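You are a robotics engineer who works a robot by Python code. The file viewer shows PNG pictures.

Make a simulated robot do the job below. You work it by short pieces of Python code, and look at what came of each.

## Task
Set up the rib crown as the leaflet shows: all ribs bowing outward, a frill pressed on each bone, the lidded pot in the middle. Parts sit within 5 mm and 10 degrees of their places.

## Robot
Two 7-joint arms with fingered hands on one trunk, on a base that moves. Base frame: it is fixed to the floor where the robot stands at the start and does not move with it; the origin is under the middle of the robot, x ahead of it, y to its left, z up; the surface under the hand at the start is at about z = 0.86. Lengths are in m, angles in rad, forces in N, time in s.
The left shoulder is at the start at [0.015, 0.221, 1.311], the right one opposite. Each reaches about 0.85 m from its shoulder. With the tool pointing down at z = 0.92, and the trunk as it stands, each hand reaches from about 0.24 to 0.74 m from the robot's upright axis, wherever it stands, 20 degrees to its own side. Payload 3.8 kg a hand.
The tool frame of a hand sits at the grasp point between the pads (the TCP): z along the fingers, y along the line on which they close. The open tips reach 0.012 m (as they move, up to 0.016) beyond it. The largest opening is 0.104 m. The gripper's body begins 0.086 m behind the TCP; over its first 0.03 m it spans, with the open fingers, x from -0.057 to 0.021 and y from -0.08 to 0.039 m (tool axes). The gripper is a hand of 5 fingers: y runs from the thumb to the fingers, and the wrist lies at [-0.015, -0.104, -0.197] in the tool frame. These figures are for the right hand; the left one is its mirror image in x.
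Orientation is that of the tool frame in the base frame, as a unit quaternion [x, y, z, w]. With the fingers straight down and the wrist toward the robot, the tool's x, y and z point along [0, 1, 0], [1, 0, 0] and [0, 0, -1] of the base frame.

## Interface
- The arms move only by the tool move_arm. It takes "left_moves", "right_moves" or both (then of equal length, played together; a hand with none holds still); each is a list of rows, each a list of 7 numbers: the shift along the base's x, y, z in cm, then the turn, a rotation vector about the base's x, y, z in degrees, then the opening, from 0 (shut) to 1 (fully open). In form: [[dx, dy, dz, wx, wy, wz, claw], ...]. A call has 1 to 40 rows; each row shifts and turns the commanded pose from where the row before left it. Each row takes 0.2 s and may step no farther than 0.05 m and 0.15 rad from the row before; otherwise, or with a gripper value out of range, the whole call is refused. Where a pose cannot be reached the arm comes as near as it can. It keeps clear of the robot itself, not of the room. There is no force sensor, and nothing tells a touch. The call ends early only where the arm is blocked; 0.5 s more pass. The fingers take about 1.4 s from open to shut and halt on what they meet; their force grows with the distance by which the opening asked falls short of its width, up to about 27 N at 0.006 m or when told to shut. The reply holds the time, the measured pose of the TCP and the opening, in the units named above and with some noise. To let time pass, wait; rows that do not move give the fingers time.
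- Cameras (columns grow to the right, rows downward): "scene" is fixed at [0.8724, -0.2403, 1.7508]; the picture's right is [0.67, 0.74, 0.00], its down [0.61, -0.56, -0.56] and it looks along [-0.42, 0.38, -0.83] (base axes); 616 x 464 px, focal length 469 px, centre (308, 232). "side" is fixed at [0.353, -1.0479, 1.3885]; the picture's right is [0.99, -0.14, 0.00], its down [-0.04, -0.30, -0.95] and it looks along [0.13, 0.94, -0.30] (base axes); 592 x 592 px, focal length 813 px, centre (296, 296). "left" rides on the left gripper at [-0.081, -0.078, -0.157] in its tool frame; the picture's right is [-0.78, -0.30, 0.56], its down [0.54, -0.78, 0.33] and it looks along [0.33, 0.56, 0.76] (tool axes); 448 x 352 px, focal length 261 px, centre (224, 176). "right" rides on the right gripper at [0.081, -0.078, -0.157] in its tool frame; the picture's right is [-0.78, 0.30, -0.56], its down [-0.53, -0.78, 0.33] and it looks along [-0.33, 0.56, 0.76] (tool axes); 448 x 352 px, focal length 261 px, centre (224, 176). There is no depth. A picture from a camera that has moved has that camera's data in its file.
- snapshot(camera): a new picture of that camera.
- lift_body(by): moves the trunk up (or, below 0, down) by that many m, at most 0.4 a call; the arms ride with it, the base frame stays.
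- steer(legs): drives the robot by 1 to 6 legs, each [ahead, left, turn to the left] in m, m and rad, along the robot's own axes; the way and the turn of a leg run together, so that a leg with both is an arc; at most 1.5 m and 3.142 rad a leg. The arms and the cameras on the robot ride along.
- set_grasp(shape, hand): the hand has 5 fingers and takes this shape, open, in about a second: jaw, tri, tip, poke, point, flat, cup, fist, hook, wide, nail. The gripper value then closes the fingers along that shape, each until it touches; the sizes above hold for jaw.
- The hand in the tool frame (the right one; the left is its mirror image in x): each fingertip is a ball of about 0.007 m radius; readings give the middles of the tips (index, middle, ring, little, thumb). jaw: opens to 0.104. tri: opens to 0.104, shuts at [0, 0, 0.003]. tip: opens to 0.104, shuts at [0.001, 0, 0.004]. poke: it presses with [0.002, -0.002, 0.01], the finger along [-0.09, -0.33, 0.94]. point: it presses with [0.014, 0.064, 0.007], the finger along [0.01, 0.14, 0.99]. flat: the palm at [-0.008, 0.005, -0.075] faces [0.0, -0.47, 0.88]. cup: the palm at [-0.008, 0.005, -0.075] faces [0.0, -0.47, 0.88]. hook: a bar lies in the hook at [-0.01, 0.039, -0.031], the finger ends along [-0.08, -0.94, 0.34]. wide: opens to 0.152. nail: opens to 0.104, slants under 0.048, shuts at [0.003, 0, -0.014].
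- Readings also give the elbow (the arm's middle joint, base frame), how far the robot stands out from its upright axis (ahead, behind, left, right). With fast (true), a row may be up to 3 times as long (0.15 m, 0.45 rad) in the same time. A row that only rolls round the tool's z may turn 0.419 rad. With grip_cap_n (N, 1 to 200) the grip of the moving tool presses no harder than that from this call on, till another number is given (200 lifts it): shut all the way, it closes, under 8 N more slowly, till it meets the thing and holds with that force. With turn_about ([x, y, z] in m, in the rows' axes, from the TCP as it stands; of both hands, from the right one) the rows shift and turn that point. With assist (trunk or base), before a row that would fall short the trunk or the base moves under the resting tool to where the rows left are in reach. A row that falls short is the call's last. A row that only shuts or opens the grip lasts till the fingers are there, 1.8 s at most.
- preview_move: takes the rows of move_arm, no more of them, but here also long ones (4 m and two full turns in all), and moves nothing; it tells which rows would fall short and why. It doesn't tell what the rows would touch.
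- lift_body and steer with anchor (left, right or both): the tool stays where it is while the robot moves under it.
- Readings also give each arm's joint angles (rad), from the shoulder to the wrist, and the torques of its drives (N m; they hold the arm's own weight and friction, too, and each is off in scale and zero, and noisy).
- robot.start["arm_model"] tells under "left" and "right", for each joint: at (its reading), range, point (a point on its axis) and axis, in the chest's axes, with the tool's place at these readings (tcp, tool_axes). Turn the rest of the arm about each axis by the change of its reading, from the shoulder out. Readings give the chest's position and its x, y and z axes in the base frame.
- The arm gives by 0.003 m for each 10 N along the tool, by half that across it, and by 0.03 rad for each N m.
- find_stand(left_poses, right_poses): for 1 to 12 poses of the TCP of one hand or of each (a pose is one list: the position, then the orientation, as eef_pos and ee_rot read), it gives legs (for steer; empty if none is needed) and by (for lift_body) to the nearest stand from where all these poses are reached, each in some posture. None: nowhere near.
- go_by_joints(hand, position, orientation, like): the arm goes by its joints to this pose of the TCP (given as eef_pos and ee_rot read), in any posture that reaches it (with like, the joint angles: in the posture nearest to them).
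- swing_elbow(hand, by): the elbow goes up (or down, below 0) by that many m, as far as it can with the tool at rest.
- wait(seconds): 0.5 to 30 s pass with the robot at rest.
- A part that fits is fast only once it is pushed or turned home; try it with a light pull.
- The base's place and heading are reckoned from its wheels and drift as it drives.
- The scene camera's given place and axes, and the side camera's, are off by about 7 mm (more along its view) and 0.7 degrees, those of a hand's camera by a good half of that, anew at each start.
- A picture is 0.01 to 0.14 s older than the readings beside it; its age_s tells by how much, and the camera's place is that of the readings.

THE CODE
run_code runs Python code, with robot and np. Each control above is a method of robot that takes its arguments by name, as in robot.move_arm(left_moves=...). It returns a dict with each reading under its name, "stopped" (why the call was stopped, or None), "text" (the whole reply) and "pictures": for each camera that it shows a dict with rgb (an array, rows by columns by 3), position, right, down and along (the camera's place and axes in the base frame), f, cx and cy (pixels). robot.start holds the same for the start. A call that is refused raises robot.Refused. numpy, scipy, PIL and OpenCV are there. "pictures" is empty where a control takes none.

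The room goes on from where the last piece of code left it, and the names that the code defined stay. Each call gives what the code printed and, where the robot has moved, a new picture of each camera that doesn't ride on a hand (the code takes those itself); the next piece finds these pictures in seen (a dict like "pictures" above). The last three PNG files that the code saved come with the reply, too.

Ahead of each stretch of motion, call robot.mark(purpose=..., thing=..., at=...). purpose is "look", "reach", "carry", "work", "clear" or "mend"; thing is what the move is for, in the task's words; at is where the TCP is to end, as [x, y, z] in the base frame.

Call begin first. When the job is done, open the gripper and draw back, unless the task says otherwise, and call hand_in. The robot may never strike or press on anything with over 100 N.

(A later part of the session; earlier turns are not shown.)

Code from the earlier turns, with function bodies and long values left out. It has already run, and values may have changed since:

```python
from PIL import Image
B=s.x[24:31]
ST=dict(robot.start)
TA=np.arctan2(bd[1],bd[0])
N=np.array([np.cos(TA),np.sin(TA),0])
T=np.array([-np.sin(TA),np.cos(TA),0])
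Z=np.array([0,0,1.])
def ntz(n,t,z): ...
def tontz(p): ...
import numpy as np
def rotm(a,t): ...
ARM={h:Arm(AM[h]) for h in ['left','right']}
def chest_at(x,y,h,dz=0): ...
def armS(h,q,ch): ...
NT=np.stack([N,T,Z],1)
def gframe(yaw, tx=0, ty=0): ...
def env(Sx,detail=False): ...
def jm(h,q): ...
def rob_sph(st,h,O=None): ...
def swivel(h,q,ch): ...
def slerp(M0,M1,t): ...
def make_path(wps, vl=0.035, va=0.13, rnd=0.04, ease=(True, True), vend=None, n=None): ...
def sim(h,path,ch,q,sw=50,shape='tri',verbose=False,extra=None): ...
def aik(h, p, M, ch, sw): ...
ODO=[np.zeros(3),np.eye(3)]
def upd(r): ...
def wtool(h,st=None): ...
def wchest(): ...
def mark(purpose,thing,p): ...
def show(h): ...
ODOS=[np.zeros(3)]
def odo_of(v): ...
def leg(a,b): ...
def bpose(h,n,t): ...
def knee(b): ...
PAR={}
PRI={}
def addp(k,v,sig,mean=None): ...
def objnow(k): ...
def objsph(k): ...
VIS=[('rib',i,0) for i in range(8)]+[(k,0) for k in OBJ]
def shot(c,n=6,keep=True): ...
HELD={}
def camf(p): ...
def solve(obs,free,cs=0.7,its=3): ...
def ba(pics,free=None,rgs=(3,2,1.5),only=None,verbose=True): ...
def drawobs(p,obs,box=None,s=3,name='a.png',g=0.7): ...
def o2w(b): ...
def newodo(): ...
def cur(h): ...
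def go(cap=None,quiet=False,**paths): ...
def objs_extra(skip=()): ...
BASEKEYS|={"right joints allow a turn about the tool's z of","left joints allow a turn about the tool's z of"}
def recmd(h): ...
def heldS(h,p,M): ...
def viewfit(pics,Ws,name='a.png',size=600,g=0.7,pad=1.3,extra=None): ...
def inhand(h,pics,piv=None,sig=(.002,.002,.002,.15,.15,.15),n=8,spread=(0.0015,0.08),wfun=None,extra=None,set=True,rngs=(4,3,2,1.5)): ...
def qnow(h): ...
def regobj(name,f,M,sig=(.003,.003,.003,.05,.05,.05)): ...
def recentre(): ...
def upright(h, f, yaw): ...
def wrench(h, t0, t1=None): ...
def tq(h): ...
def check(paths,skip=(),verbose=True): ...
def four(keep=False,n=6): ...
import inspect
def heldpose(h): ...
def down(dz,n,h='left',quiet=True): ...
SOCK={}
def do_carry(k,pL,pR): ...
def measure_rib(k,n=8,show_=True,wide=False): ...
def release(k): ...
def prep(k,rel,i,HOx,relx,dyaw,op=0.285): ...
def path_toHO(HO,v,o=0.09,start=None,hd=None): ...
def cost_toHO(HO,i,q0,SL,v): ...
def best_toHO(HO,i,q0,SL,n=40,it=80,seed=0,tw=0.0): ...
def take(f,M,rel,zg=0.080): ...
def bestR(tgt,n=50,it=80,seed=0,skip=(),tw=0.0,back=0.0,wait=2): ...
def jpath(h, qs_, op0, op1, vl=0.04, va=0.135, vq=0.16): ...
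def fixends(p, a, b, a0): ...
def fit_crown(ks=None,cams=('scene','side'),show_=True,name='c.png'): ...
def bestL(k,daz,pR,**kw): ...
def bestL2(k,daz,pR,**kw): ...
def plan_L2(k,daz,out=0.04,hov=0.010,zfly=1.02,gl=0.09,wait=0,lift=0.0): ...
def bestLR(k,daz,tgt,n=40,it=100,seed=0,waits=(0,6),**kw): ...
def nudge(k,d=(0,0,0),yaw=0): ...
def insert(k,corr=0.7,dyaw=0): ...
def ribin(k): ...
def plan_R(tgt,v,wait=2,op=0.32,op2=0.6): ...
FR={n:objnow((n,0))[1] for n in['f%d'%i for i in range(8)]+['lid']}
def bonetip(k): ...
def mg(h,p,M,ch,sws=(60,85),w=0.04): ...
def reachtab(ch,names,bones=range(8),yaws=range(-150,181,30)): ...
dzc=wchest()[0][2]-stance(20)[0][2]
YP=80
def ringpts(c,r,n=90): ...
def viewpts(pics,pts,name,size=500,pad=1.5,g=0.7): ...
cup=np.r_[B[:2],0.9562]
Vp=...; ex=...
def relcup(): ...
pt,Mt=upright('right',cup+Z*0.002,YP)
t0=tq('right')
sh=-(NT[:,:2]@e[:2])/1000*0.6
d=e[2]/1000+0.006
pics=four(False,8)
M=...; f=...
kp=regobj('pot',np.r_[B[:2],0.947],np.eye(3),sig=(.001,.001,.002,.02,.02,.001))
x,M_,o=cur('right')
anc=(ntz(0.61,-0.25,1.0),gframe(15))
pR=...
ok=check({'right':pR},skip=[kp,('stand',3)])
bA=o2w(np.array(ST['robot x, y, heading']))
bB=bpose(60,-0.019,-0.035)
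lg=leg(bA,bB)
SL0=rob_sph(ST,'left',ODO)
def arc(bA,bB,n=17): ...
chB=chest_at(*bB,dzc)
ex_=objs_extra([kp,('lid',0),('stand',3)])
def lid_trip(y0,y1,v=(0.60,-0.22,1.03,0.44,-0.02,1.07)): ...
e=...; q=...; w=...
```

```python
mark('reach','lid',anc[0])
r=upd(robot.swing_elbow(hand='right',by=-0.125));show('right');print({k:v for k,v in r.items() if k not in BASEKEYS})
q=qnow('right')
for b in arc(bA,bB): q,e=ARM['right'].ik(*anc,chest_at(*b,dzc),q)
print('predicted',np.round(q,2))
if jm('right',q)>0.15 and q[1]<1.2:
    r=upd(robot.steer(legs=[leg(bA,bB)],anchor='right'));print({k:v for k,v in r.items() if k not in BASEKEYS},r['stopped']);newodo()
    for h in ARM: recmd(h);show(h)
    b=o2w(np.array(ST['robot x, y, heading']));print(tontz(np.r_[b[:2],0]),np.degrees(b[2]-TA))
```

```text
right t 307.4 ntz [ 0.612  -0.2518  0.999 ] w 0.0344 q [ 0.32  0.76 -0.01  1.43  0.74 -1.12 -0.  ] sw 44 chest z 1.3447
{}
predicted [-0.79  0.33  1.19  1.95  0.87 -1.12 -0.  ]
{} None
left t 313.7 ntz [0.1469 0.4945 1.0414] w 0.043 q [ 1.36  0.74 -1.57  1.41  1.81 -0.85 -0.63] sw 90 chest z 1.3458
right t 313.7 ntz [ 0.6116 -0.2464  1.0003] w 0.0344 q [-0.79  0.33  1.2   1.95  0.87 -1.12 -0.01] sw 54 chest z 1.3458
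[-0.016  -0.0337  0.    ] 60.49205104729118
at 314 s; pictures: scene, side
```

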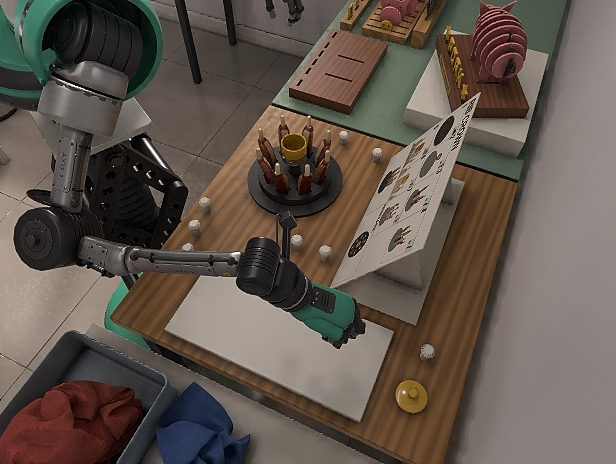

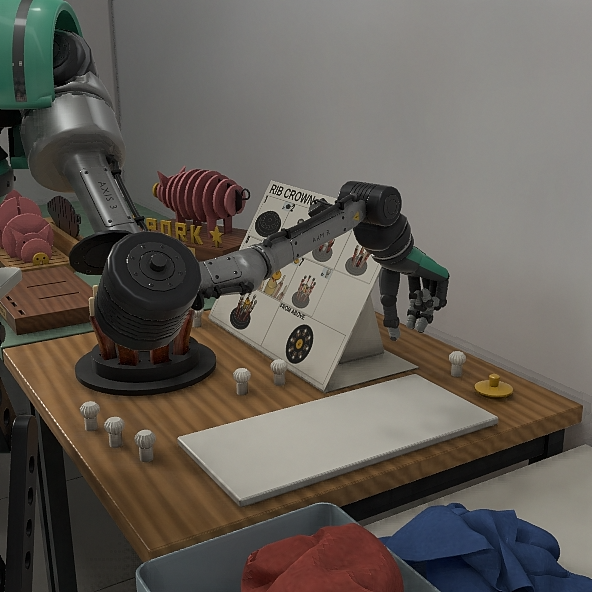

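```python
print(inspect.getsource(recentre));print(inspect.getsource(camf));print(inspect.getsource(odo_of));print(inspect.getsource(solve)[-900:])
pr=shot('right',8,True);io=('odo',len(ODOS)-1)
obs,sg=ba([pr],free=[io],rgs=(6,4,3,2,1.5));print(PAR[io],ODOS[-1],sg[io],ODO)
print([(o['name'],len(o['e'])) for o in obs]);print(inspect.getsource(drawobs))
```

```text
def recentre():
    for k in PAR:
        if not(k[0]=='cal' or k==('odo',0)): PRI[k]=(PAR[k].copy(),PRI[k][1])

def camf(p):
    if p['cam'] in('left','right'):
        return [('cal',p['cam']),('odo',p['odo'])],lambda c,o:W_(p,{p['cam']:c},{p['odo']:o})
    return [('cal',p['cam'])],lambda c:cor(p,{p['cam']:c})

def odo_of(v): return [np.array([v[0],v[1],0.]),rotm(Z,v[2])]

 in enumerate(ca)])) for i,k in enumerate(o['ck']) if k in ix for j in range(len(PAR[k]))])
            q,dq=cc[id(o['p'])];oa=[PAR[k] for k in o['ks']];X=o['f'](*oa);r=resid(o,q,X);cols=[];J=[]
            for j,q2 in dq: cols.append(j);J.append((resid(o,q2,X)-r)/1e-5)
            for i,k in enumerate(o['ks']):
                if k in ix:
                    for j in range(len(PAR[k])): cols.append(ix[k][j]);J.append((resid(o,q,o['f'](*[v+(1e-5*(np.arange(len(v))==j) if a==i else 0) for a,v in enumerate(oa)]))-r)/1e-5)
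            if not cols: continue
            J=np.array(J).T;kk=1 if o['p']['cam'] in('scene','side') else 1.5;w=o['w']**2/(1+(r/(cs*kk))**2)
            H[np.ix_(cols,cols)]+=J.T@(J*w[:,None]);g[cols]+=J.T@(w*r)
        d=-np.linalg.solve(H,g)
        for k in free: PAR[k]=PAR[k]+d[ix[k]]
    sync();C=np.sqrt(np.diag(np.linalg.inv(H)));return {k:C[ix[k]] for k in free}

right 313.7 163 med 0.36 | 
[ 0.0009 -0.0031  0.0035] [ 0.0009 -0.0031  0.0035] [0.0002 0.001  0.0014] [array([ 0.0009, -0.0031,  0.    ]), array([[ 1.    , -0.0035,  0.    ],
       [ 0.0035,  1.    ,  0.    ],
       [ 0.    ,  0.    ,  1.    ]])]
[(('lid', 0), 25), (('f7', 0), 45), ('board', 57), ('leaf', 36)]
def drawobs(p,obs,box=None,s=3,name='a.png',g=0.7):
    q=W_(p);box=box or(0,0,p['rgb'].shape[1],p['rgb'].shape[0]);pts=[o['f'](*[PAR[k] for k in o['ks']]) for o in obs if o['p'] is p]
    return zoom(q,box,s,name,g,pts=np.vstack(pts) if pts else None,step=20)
at 314 s; pictures: none, as the robot has not moved
```

```python
YL=10;FR['lid']=objnow(('lid',0))[1];hv=FR['lid']+Z*0.075
pR=make_path([cur('right'),(hv+Z*0.03-N*0.05,gframe(YL),0.32),(hv,gframe(YL),0.30)],vl=0.04,rnd=0.03)
if check({'right':pR}):
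    mark('reach','lid',FR['lid']+Z*0.026);go(right=pR)
    ps=[shot(c,8,True) for c in('right','scene','side')];Vl,fl,_=objnow(('lid',0));viewfit(ps,[fl+Vl],'a.png',size=550,pad=1.3)
    Image.fromarray(np.clip(ps[0]['rgb'],0,255).astype(np.uint8)).resize((1344,1056),Image.LANCZOS).save('b.png')
```

```text
right 8 {'parts': (0.029, 7), 'jm': (0.381, 0)} [-0.37  0.83  0.91  1.03  0.88 -0.87 -0.14] 50
  hands apart min 0.467 at 0
right t 315.7 ntz [ 0.7844 -0.2583  0.9358] w 0.0319 q [-0.36  0.83  0.91  1.03  0.87 -0.88 -0.14] sw 49 chest z 1.3458
   err mm [ 0.7 -0.9 -0.3] deg [ 0.  0. -0.]
at 316 s; pictures: scene, side, a.png, b.png
```

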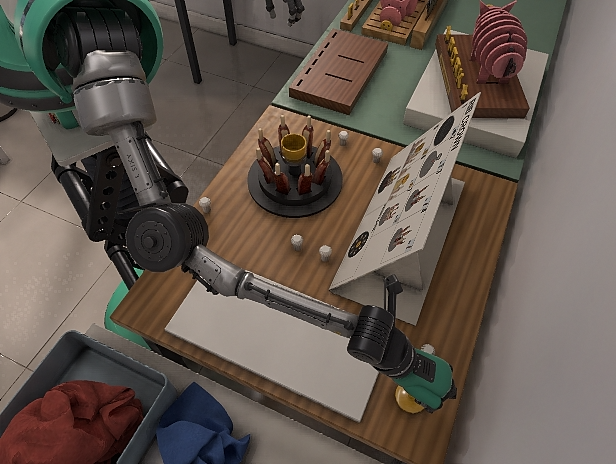

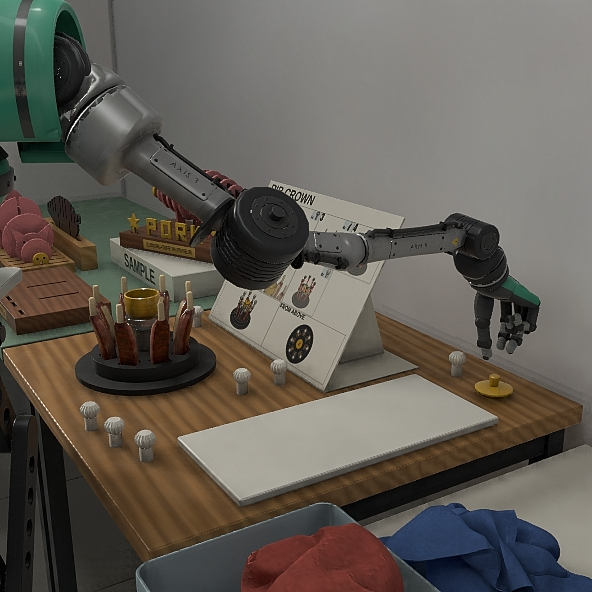

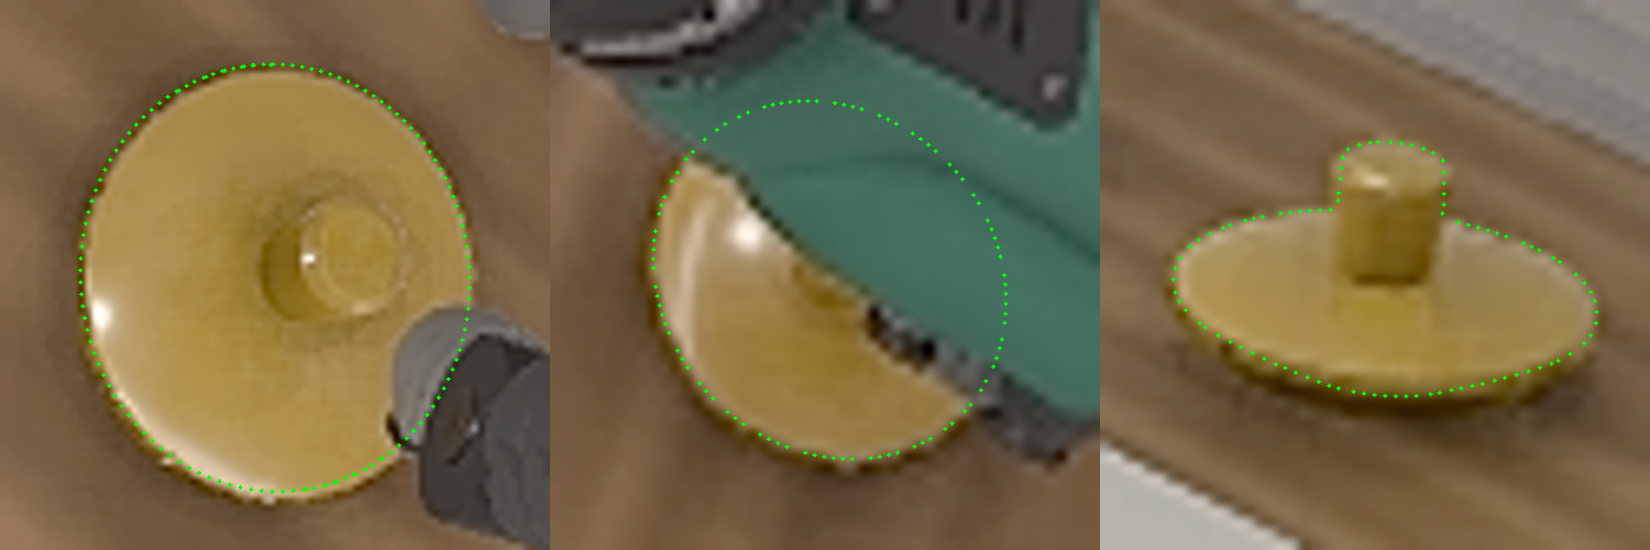

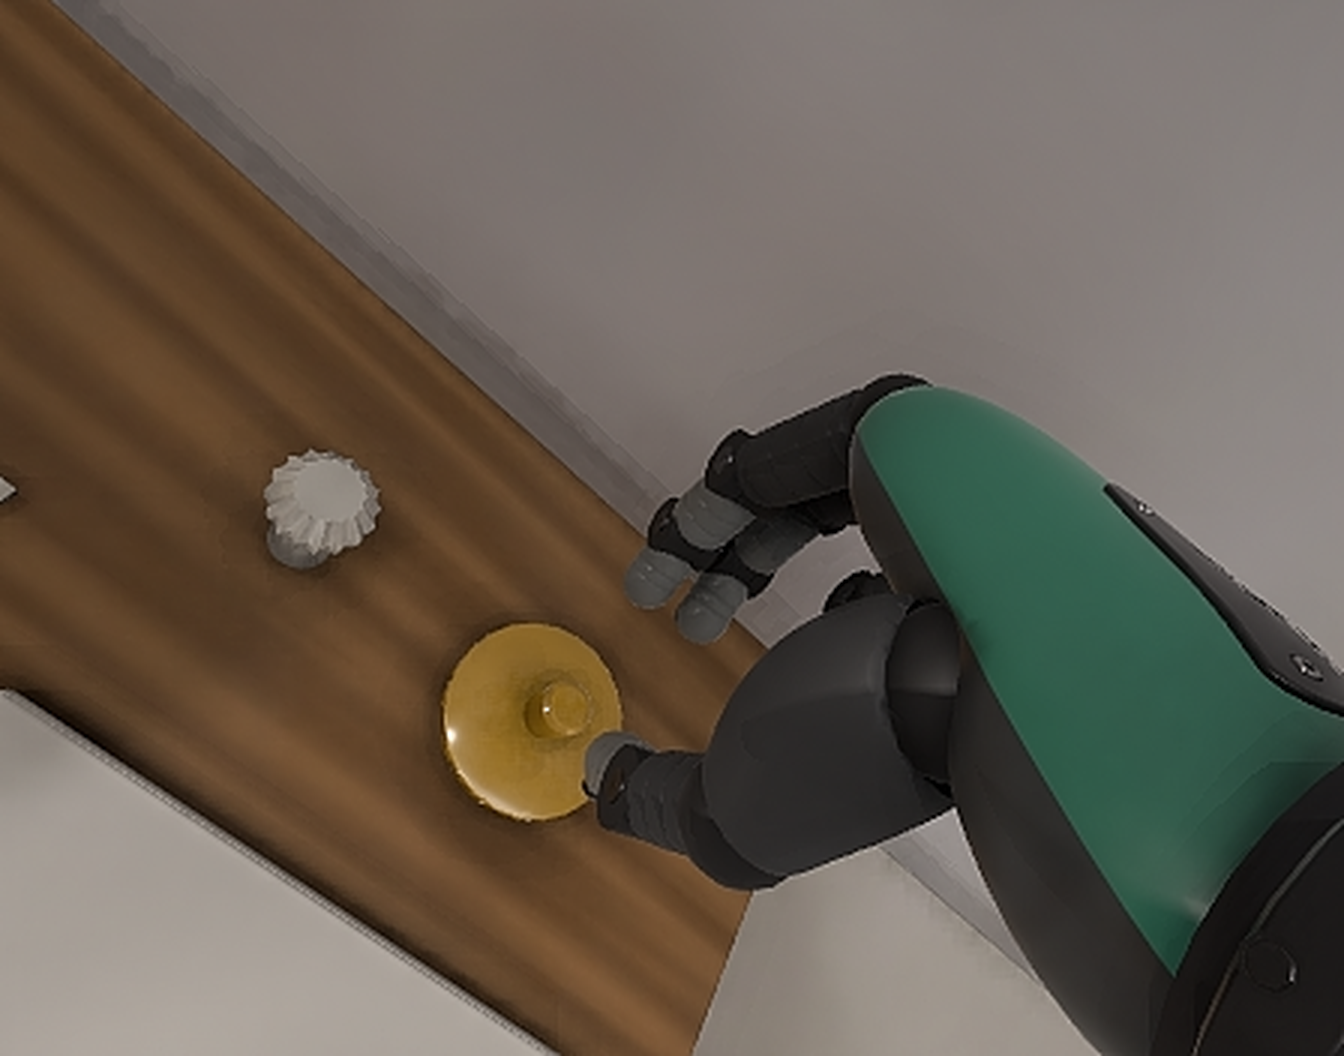

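```python
ks=('shape','lid');PAR[ks]=np.array([6,6.5,10,14,14.5,24,29.7,23.5,23.8,28.8,29.1,9,6.6,7.0,7.4])/1000;PRI[ks]=(PAR[ks].copy(),np.full(15,0.0006))
obs,sg=ba(ps+[pr],free=[('lid',0),('f7',0),ks,io],rgs=(2,1.5,1.2));print(np.round(PAR[ks]*1000,1),PAR[io])
Vl,fl,_=objnow(('lid',0));print(tontz(fl),tontz(objnow(('f7',0))[1]));FR['lid']=fl;FR['f7']=objnow(('f7',0))[1]
viewfit(ps,[fl+Vl],'a.png',size=450,pad=1.3)
ML=gframe(YL);cL=fl+Z*0.027-ML[:,1]*0.001;recmd('right')
go(right=make_path([cur('right'),(cL+Z*0.02,ML,0.27),(cL,ML,0.27)],vl=0.022,rnd=0.008))
x,Mt=wtool('right');print('knob in tool',np.round(Mt.T@(fl+Z*0.023-x)*1000,1))
ps2=[shot(c,8,False) for c in('right','scene','side')];viewfit(ps2,[fl+Vl],'b.png',size=450,pad=1.3,extra=np.vstack([ringpts(fl+Z*0.0297,0.0074,24)]))
```

```text
right 315.7 212 med 0.23 | scene 315.7 990 med 0.17 | side 315.7 1301 med 0.20 | right 313.7 161 med 0.45 | 
[ 6.   7.   9.9 14.  14.5 24.  29.7 22.9 23.8 28.2 29.4  9.   6.6  7.   7.4] [ 0.0013 -0.0029  0.0038]
[ 0.7838 -0.2579  0.8611] [ 0.7842 -0.1713  0.8611]
right t 316.9 ntz [ 0.783  -0.2576  0.8886] w 0.0293 q [-0.27  0.81  0.83  0.87  0.89 -0.77 -0.24] sw 48 chest z 1.3458
   err mm [0.2 0.5 0.5] deg [-0.02 -0.16  0.01]
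knob in tool [-0.5  0.7  4.5]
at 317 s; pictures: scene, side, a.png, b.png
```

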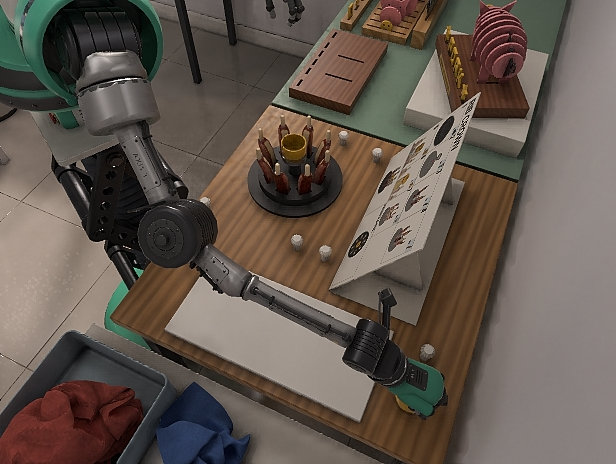

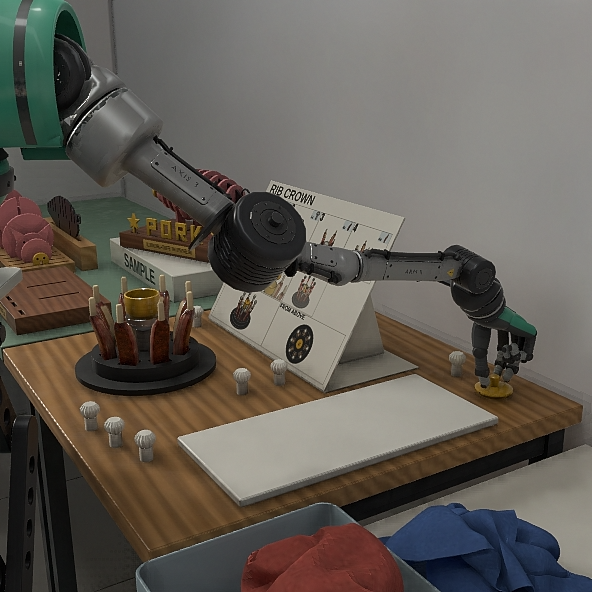

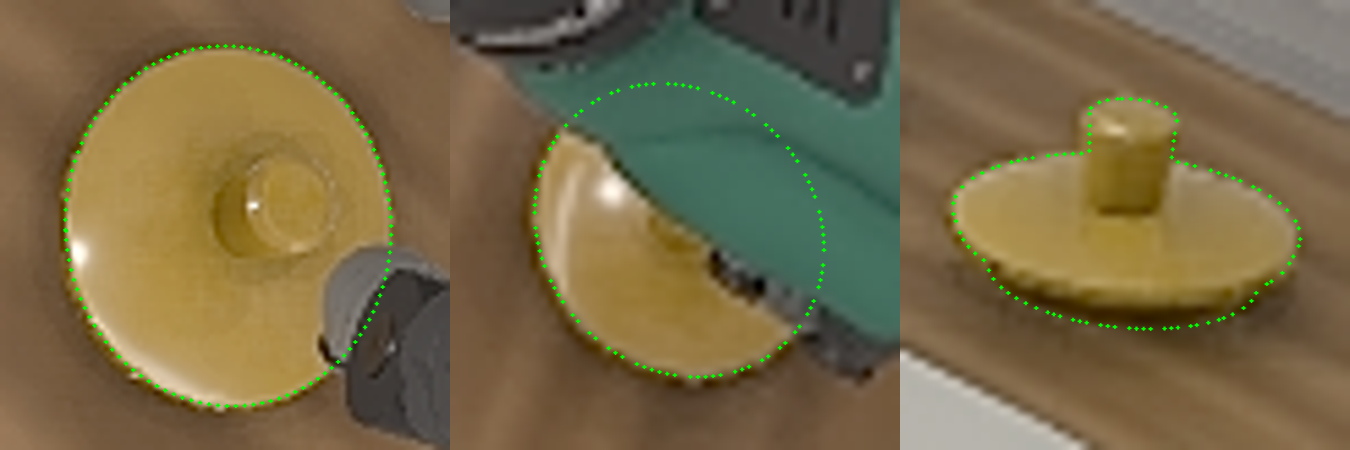

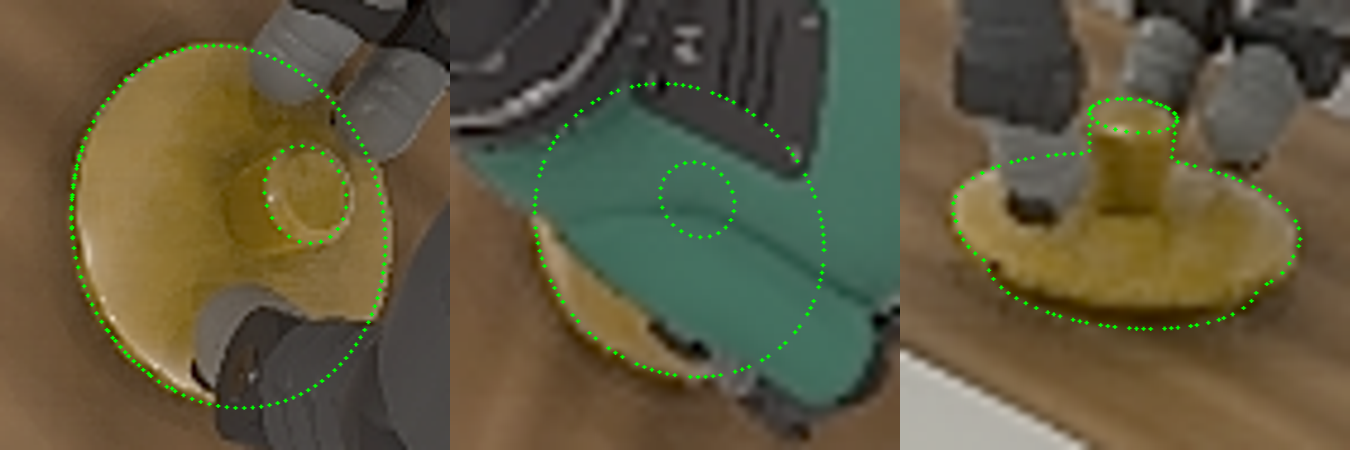

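```python
GLID=0.055
go(right=[(cL,ML,GLID)],cap=200,quiet=True);print(ST['right_grip_width'],ST['right_fingertips']);tp=np.array(ST['right_fingertips'])
x,Mt=wtool('right');HELD['right']=('lid',Mt.T@(fl-x),Mt.T);VIS.remove(('lid',0))
if tp[0,1]>0.008 and tp[1,1]>0.008 and tp[4,1]<-0.008:
    mark('carry','lid',np.r_[B[:2],1.015])
    go(right=make_path([(cL,ML,GLID),(cL+Z*0.04,ML,GLID)],vl=0.02),quiet=True);print(ST['right_grip_width'],ST['right_fingertips'])
pics=[shot(c,8,False) for c in('right','scene','side')];f,M=inhand('right',pics,piv=[0,0,0.023],sig=(.002,.002,.002,.08,.08,.001),rngs=(3,2,1.5));print(tontz(f),M[:,2]@NT);viewfit(pics,[f+Vl@M.T],'b.png',size=450,pad=1.3)
```

```text
0.0129 [[0.0088, 0.0118, 0.0036], [-0.0097, 0.011, 0.002], [-0.0248, -0.0062, -0.0609], [-0.0364, -0.0068, -0.0668], [0.0014, -0.0094, 0.0015]]
0.0104 [[0.0099, 0.0103, 0.0024], [-0.0091, 0.0109, 0.0023], [-0.0261, -0.0048, -0.0664], [-0.0375, -0.0065, -0.0709], [0.0014, -0.0094, 0.0015]]
in right origin [ 1.2  0.  26.7] axis [ 0.038  0.088 -0.995] [('right', 78, 0.37), ('scene', 13, 0.41), ('side', 64, 0.29)] [0.2 0.2 0.2] [0.7 0.8 0.1] [0.52, 0.52, 0.51, 0.5, 0.47]
[ 0.7828 -0.2554  0.901 ] [0.0802 0.0525 0.9954]
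at 320 s; pictures: scene, side, b.png
```

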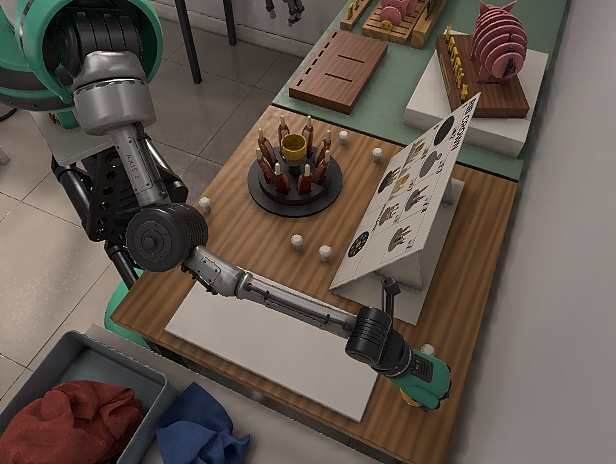

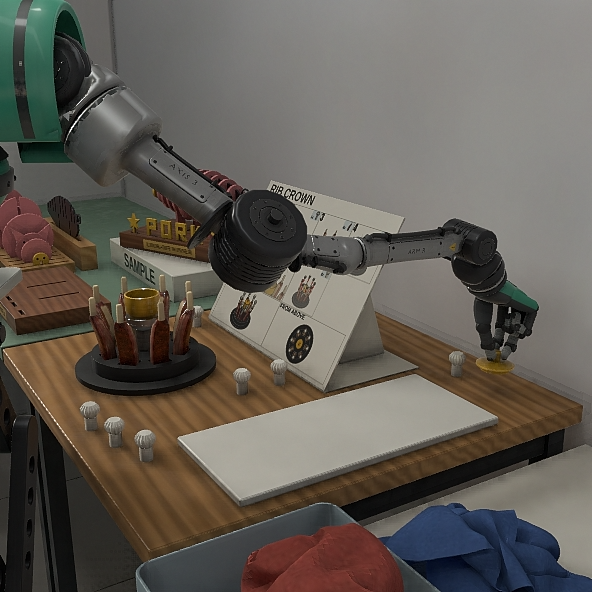

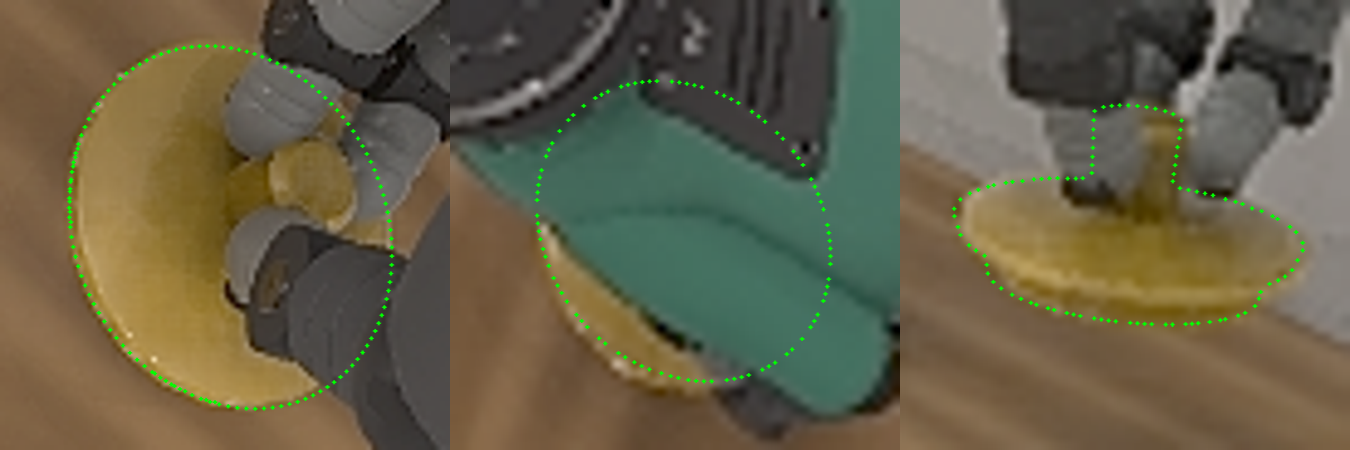

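```python
rim=np.r_[B[:2],0.9931]
def lidpath(v,y1):
    x,M_,o=cur('right');pe,Me=upright('right',rim+Z*0.008,y1);ph,_=upright('right',rim+Z*0.05,y1)
    return make_path([(x,M_,o),(x+Z*0.035-N*0.03,gframe(YL+(y1-YL)*0.04),o),(ntz(*v[:3]),gframe(YL+(y1-YL)*v[6]),o),(ntz(*v[3:6]),gframe(YL+(y1-YL)*v[7]),o),(ph,Me,o),(pe,Me,o)],vl=0.04,va=0.135,rnd=0.025)
def cost_l(v):
    p=lidpath(v,v[8]);ex=objs_extra([kp,('stand',3)]);qs,w=sim('right',p,wchest(),qnow('right'),None,extra=ex);dh=min(min(env(heldS('right',a,b)),ex(heldS('right',a,b),0)['parts']) for a,b,o in p[2:-3])
    s=min(0.035,dh+0.015,w.get('parts',(0.04,))[0]+0.005,w.get('leaflet',(1,))[0],w['jm'][0]/8,w.get('body',(1,))[0],0.05+w['-dq'][0]/12,0.04+w['-err'][0]*10)
    return s-len(p)*0.0005,round(dh,3),len(p),w,np.round(qs[-1],2),v
def opt(cost,lo,hi,n=40,it=80,seed=0):
    rng=np.random.default_rng(seed);lo=np.array(lo,float);hi=np.array(hi,float);b=max((cost(lo+(hi-lo)*rng.random(len(lo))) for _ in range(n)),key=lambda r:r[0])
    for _ in range(it):
        r=cost(np.clip(b[-1]+(hi-lo)*rng.normal(size=len(lo))*0.15,lo,hi))
        if r[0]>b[0]: b=r
    print(b[:-1],np.round(b[-1],3));return b[-1]
v=opt(cost_l,[0.56,-0.24,0.97,0.42,-0.06,1.04,0.2,0.7,120],[0.65,-0.17,1.05,0.49,0.02,1.09,0.5,0.9,150]);YL1=v[8];pR=lidpath(v,YL1)
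if check({'right':pR},skip=[kp,('stand',3)]):
    go(right=pR);print(ST['right_grip_width'],ST['right_fingertips'])
    pics=[shot(c,8,False) for c in('right','scene','side')];f,M=inhand('right',pics,piv=[0,0,0.023],sig=(.002,.002,.002,.08,.08,.001),rngs=(3,2,1.5),extra=np.vstack([objsph(j) for j in SOCK.values()]));print('rel rim',np.round((f-rim)@NT*1000,1),M[:,2]@NT)
    viewfit(pics,[f+Vl@M.T],'b.png',size=550,pad=1.6,extra=ringpts(rim,0.029,60))
```

```text
(0.0226753907936972, 0.019, 23, {'leaflet': (0.038, 7), 'jm': (0.281, 18), '-err': (-0.0, 22), '-dq': (-0.188, 19)}, array([-0.38,  1.03,  0.2 ,  2.16,  1.55, -1.13, -0.78])) [  0.619  -0.182   1.033   0.478  -0.046   1.07    0.387   0.877 123.651]
right 23 {'leaflet': (0.038, 7), 'jm': (0.281, 18)} [-0.38  1.03  0.2   2.16  1.55 -1.13 -0.78] 67
  held clear [0.031 0.067 0.075 0.04  0.035 0.064 0.102 0.099 0.035 0.031 0.054 0.05 ]
  hands apart min 0.344 at 20
right t 324.8 ntz [0.3622 0.1265 1.026 ] w 0.0104 q [-0.39  1.02  0.21  2.16  1.55 -1.13 -0.79] sw 67 chest z 1.3473
   err mm [ 0.7 -1.9 -1.6] deg [-0.01  0.17 -0.09]
0.0104 [[0.0082, 0.0109, 0.0031], [-0.0091, 0.0109, 0.0023], [-0.0261, -0.0048, -0.0664], [-0.0375, -0.0065, -0.0709], [0.0003, -0.0083, 0.001]]
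in right origin [ 2.3  0.4 25.8] axis [-0.002  0.064 -0.998] [('right', 77, 0.16), ('scene', 15, 0.32), ('side', 64, 0.23)] [0.2 0.2 0.3] [0.9 0.6 0.1] [0.7, 0.7, 0.69, 0.69, 0.69]
rel rim [-0.4 -2.3  7.3] [0.0494 0.0017 0.9988]
at 325 s; pictures: scene, side, b.png
```

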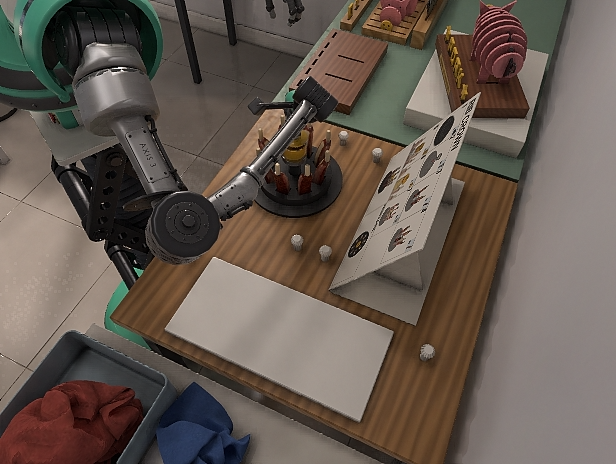

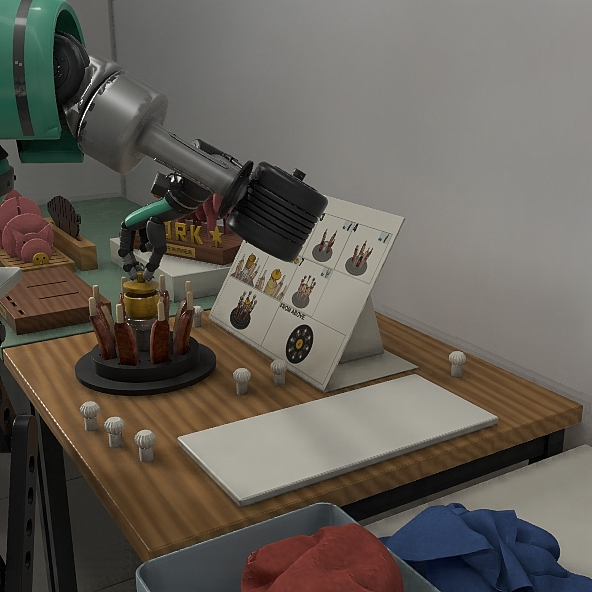

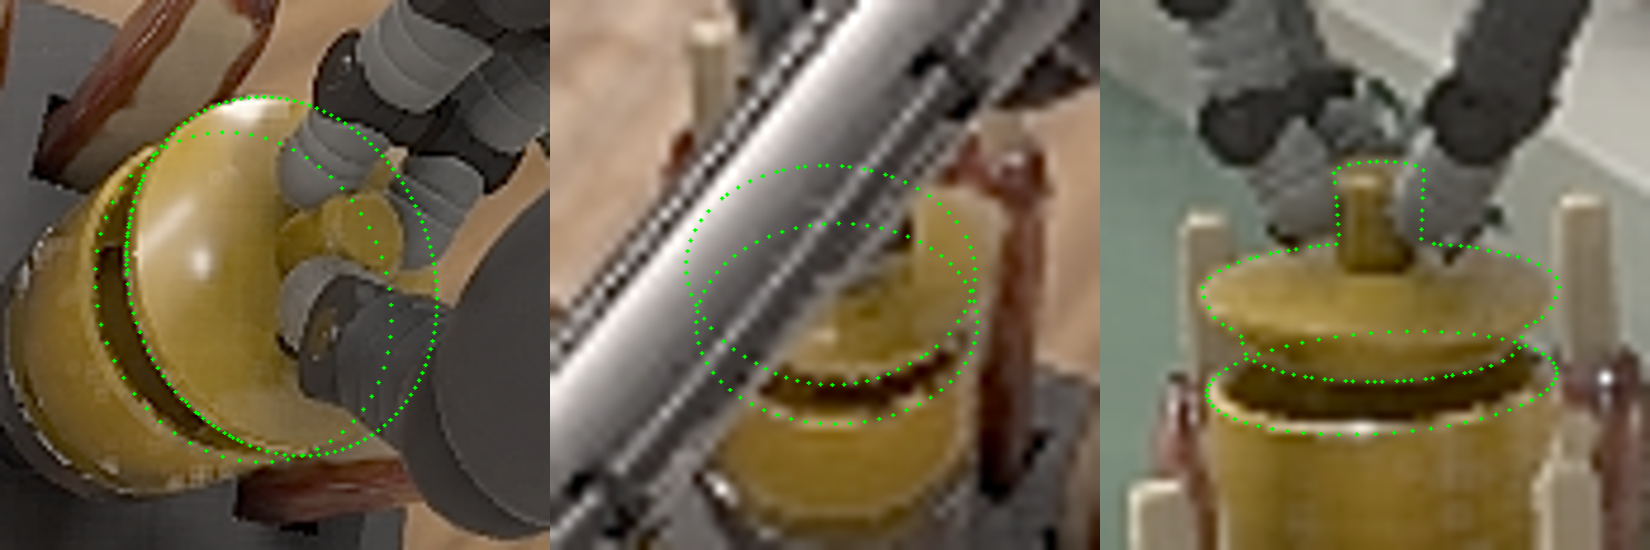

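```python
for p in pics: p['held']=dict(HELD)
PRI[io]=(PAR[io].copy(),np.array([.003,.003,.001]));PRI[kp]=(np.r_[B[:2],0.9472,0,0,0],np.array([.001,.001,.0005,.01,.01,.001]))
obs,sg=ba(pics,free=[io,kp],rgs=(4,3,2,1.5));print(PAR[io],sg[io],[(o['name'],len(o['e'])) for o in obs if o['p'] is pics[0]])
_,fpot,Mpot=objnow(kp);rim=fpot+Mpot[:,2]*0.0459;print('rim rel centre',np.round((rim-np.r_[B[:2],0.9931])@NT*1000,1))
f,M=inhand('right',pics,piv=[0,0,0.023],sig=(.002,.002,.002,.08,.08,.001),rngs=(3,2,1.5),extra=np.vstack([objsph(j) for j in SOCK.values()]));print('rel rim',np.round((f-rim)@NT*1000,1),M[:,2]@NT)
viewfit(pics,[f+Vl@M.T],'b.png',size=550,pad=1.6,extra=np.vstack([ringpts(rim,0.029,60),ringpts(cup,0.0285,40)]))
```

```text
right 324.8 814 med 0.35 | scene 324.8 850 med 0.18 | side 324.8 1256 med 0.22 | 
[0.0013 0.     0.0024] [0.0002 0.0002 0.0006] [(('f6', 0), 39), (('stand', 3), 19), (('rib', 101, 1), 12), (('rib', 107, 1), 59), (('rib', 103, 1), 71), (('rib', 105, 1), 83), (('rib', 100, 1), 110), (('rib', 104, 1), 97), (('rib', 106, 1), 70), (('pot', 1), 55), ('plate', 184), ('leaf', 15)]
rim rel centre [-0.1 -1.7 -0.4]
in right origin [ 2.1  0.7 26.6] axis [ 0.005  0.061 -0.998] [('right', 79, 0.18), ('scene', 10, 0.27), ('side', 61, 0.18)] [0.2 0.2 0.3] [0.9 0.7 0.1] [0.68, 0.67, 0.67, 0.67, 0.67]
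rel rim [0.9 2.  6.9] [ 0.0455 -0.0039  0.999 ]
at 325 s; pictures: b.png
```

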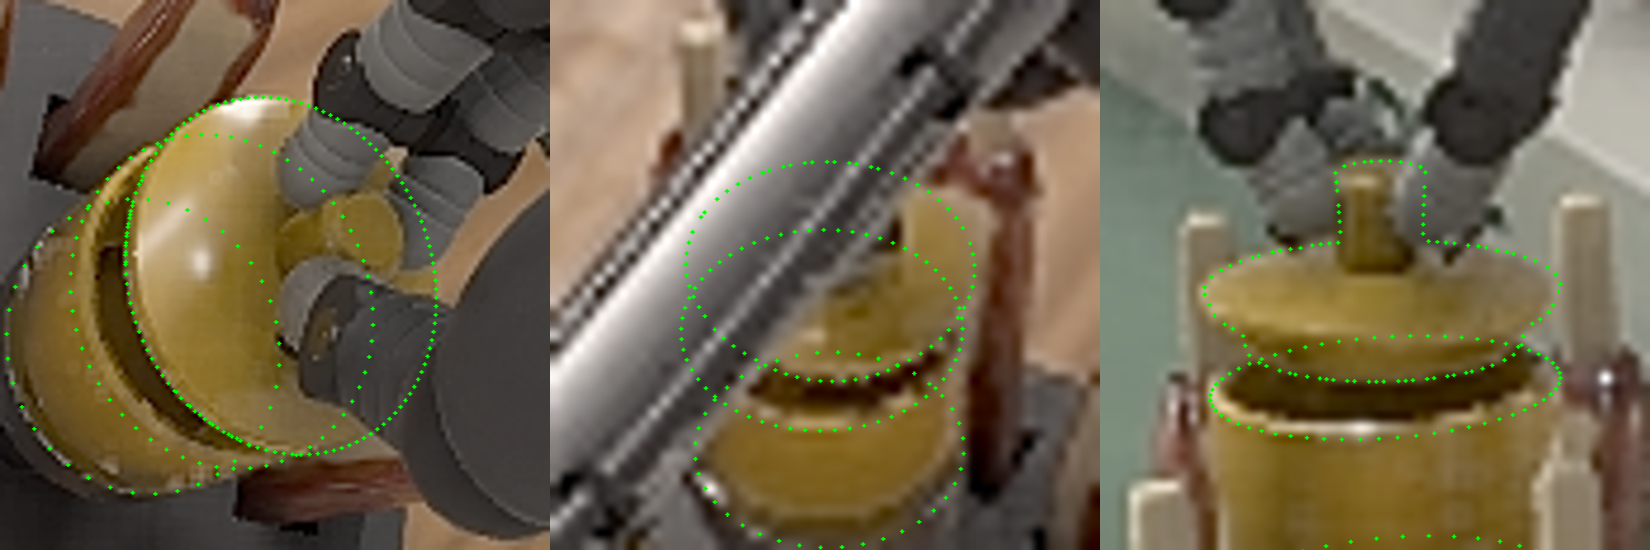

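```python
addp(kp,np.r_[B[:2],0.9472,0,0,0],(.001,.001,.001,.02,.02,.001));rim=np.r_[B[:2],0.9931]
def relrim(): f,M=heldpose('right');return np.round((f-rim)@NT*1000,1)
print(relrim());recmd('right');x,M_,o=cur('right');pt,Mt=upright('right',rim+Z*0.002,YL1)
go(right=[(x+(pt-x)*np.array([a,a,b]),slerp(M_,Mt,a),o) for a,b in((0.6,0.35),(1,1))],quiet=True);e=relrim();print(e)
t0=tq('right');x,M_,o=cur('right');sh=-(NT[:,:2]@e[:2])/1000*0.6;d=e[2]/1000+0.0085
go(right=[(x+sh-Z*d*b,M_,o) for b in(0.15,0.5,0.85,1)],quiet=True);w=wrench('right',t0);print(relrim(),w,ST['right_fingertips'])
pics=[shot(c,8,False) for c in('right','scene','side')];f,M=inhand('right',pics,piv=[0,0,0.023],sig=(.002,.002,.002,.08,.08,.001),rngs=(2,1.5),extra=np.vstack([objsph(j) for j in SOCK.values()]),wfun=lambda p,v:(v[:,2]>0.008)*1.0);print('rel rim',relrim(),M[:,2]@NT)
viewfit(pics,[f+Vl@M.T],'b.png',size=550,pad=1.6)
```

```text
[0.8 0.3 6.6]
[-0.6  2.   2.4]
[-0.1  1.7 -5.9] (array([ 1. ,  2. , -4.8]), array([-0.15,  0.44,  0.37])) [[0.0079, 0.0115, 0.0036], [-0.0091, 0.0109, 0.0023], [-0.0261, -0.0048, -0.0664], [-0.0375, -0.0065, -0.0709], [0.0003, -0.0091, 0.0024]]
in right origin [ 1.6  0.5 27.4] axis [-0.06   0.052 -0.997] [('right', 44, 0.29), ('scene', 11, 0.29), ('side', 16, 0.1)] [0.3 0.3 0.6] [1.5 0.8 0.1] [0.42, 0.42, 0.41, 0.41, 0.4]
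rel rim [ 0.4  1.9 -6.7] [0.0605 0.0226 0.9979]
at 327 s; pictures: scene, side, b.png
```

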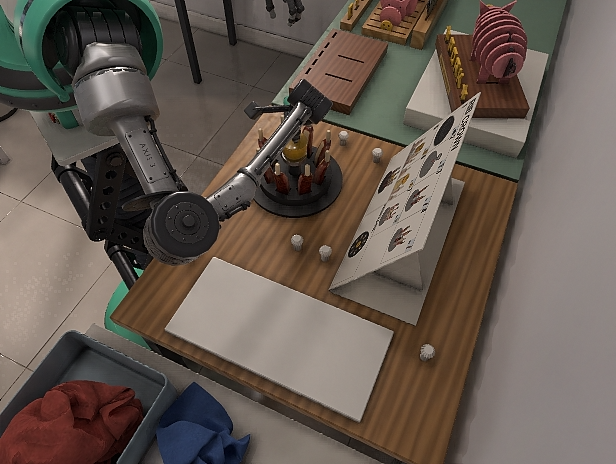

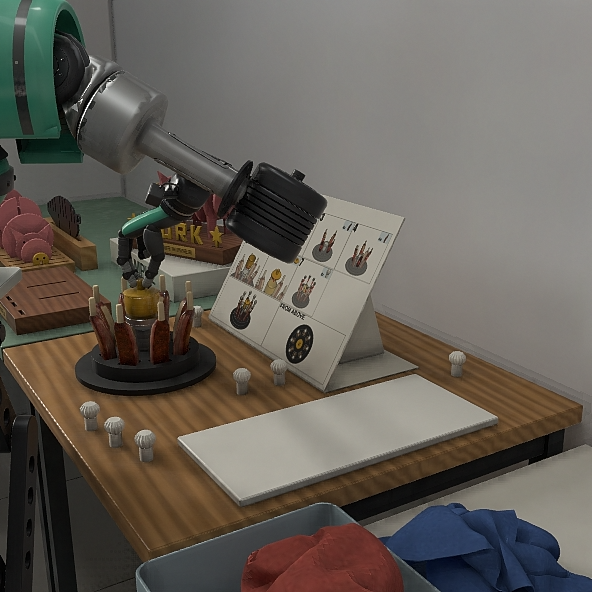

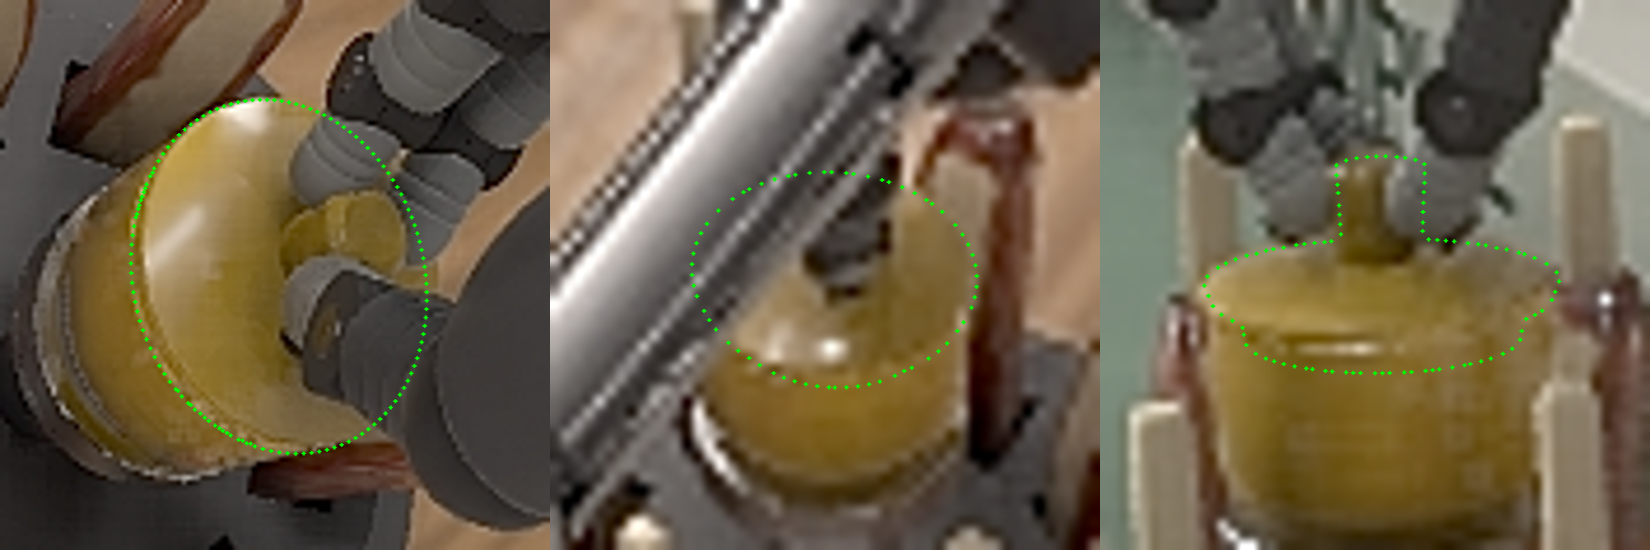

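```python
x,M_,o=cur('right');mark('clear','lid',x);go(right=[(x+Z*0.001,M_,0.27)],quiet=True);HELD.pop('right')
kl=regobj('lid',rim-Z*0.0065,np.eye(3),sig=(.002,.002,.002,.04,.04,.001));VIS.append(kl)
M7=gframe(40,-5,0);h7=FR['f7']+Z*0.08
def path7(v):
    x,M_,o=cur('right')
    return make_path([(x,M_,o),(x+Z*0.04,M_,o),(ntz(*v[:3]),slerp(M_,M7,v[6]),0.35),(ntz(*v[3:6]),slerp(M_,M7,v[7]),0.4),(h7+Z*0.015-N*0.03-T*v[8],M7,0.4),(h7,M7,0.4)],vl=0.04,va=0.135,rnd=0.025)
def cost7(v):
    p=path7(v);qs,w=sim('right',p,wchest(),qnow('right'),None,extra=objs_extra([kp,kl,('stand',3)]))
    qs2,w2=sim('right',p[:-3],wchest(),qnow('right'),None) if False else(None,None)
    s=min(0.03,w.get('parts',(0.04,))[0]+0.005,w.get('leaflet',(1,))[0]+0.005,w['jm'][0]/8,w.get('body',(1,))[0],0.05+w['-dq'][0]/12,0.04+w['-err'][0]*10)
    return s-len(p)*0.0005,len(p),w,np.round(qs[-1],2),v
v=opt(cost7,[0.43,-0.08,1.05,0.57,-0.24,0.98,0.1,0.55,0],[0.50,0.02,1.09,0.66,-0.17,1.05,0.35,0.95,0.04]);pR=path7(v)
ok=check({'right':pR},skip=[kp,kl,('stand',3)]);print(ok)
print(sim('right',make_path([(h7,M7,0.4),(FR['f7']+Z*0.032,M7,0.4)]),wchest(),sim('right',pR,wchest(),qnow('right'),None)[0][-1],None)[1])
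```

```text
(0.020499999999999997, 19, {'leaflet': (0.026, 12), 'parts': (0.03, 18), 'jm': (0.278, 2), '-err': (-0.0, 18), '-dq': (-0.21, 2)}, array([-0.29,  0.9 ,  0.76,  0.95,  1.34, -0.89, -0.79])) [ 0.462  0.019  1.079  0.607 -0.186  1.007  0.185  0.641  0.023]
right 19 {'leaflet': (0.026, 12), 'parts': (0.03, 18), 'jm': (0.278, 2)} [-0.29  0.9   0.76  0.95  1.34 -0.89 -0.79] 54
  hands apart min 0.340 at 0
True
{'table': (0.023, 3), 'leaflet': (0.028, 3), 'jm': (0.712, 3), '-err': (-0.0, 3), '-dq': (-0.075, 2)}
at 328 s; pictures: scene, side
```

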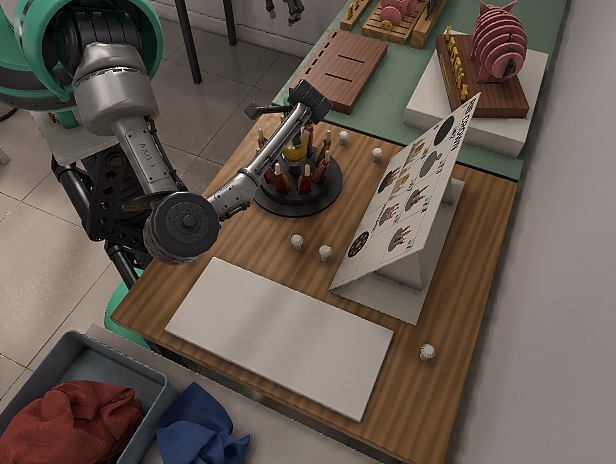

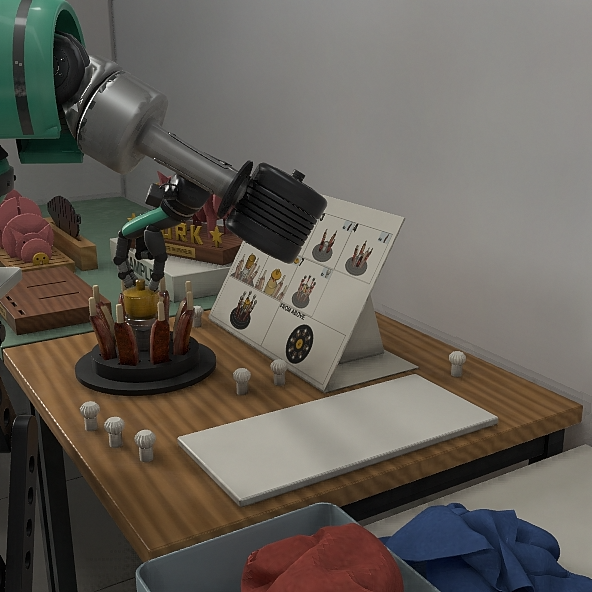

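```python
mark('reach','frill',FR['f7']+Z*0.032);go(right=pR)
ps=[shot(c,8,True) for c in('right','scene','side')]
PRI[io]=(PAR[io].copy(),np.array([.003,.003,.003]));obs,sg=ba(ps,free=[io,('f7',0)],rgs=(4,3,2,1.5));Vf,ff,_=objnow(('f7',0));print(PAR[io],tontz(ff),np.round(PAR[('shape','frill')]*1000,1))
viewfit(ps,[ff+Vf],'a.png',size=500,pad=1.3)
viewpts(ps[1:],np.vstack([ringpts(rim+Z*0.0034,0.0293,24),ringpts(rim+Z*0.0232,0.0074,10),ringpts(cup,0.0285,10)]),'b.png',600,1.4)
```

```text
right t 332.3 ntz [ 0.7837 -0.1696  0.9422] w 0.0398 q [-0.28  0.88  0.78  0.96  1.3  -0.91 -0.78] sw 51 chest z 1.3451
   err mm [-0.5  1.7  1.1] deg [0.19 0.33 0.01]
right 332.3 76 med 0.11 | scene 332.3 947 med 0.18 | side 332.3 1285 med 0.21 | 
[ 0.0011 -0.0013  0.0021] [ 0.7844 -0.1709  0.8611] [18.4 19.2 26.4 31.2 34.3 38.5  8.7  9.1  9.1 12.8 13.5 12.1  8.8]
at 332 s; pictures: scene, side, a.png, b.png
```

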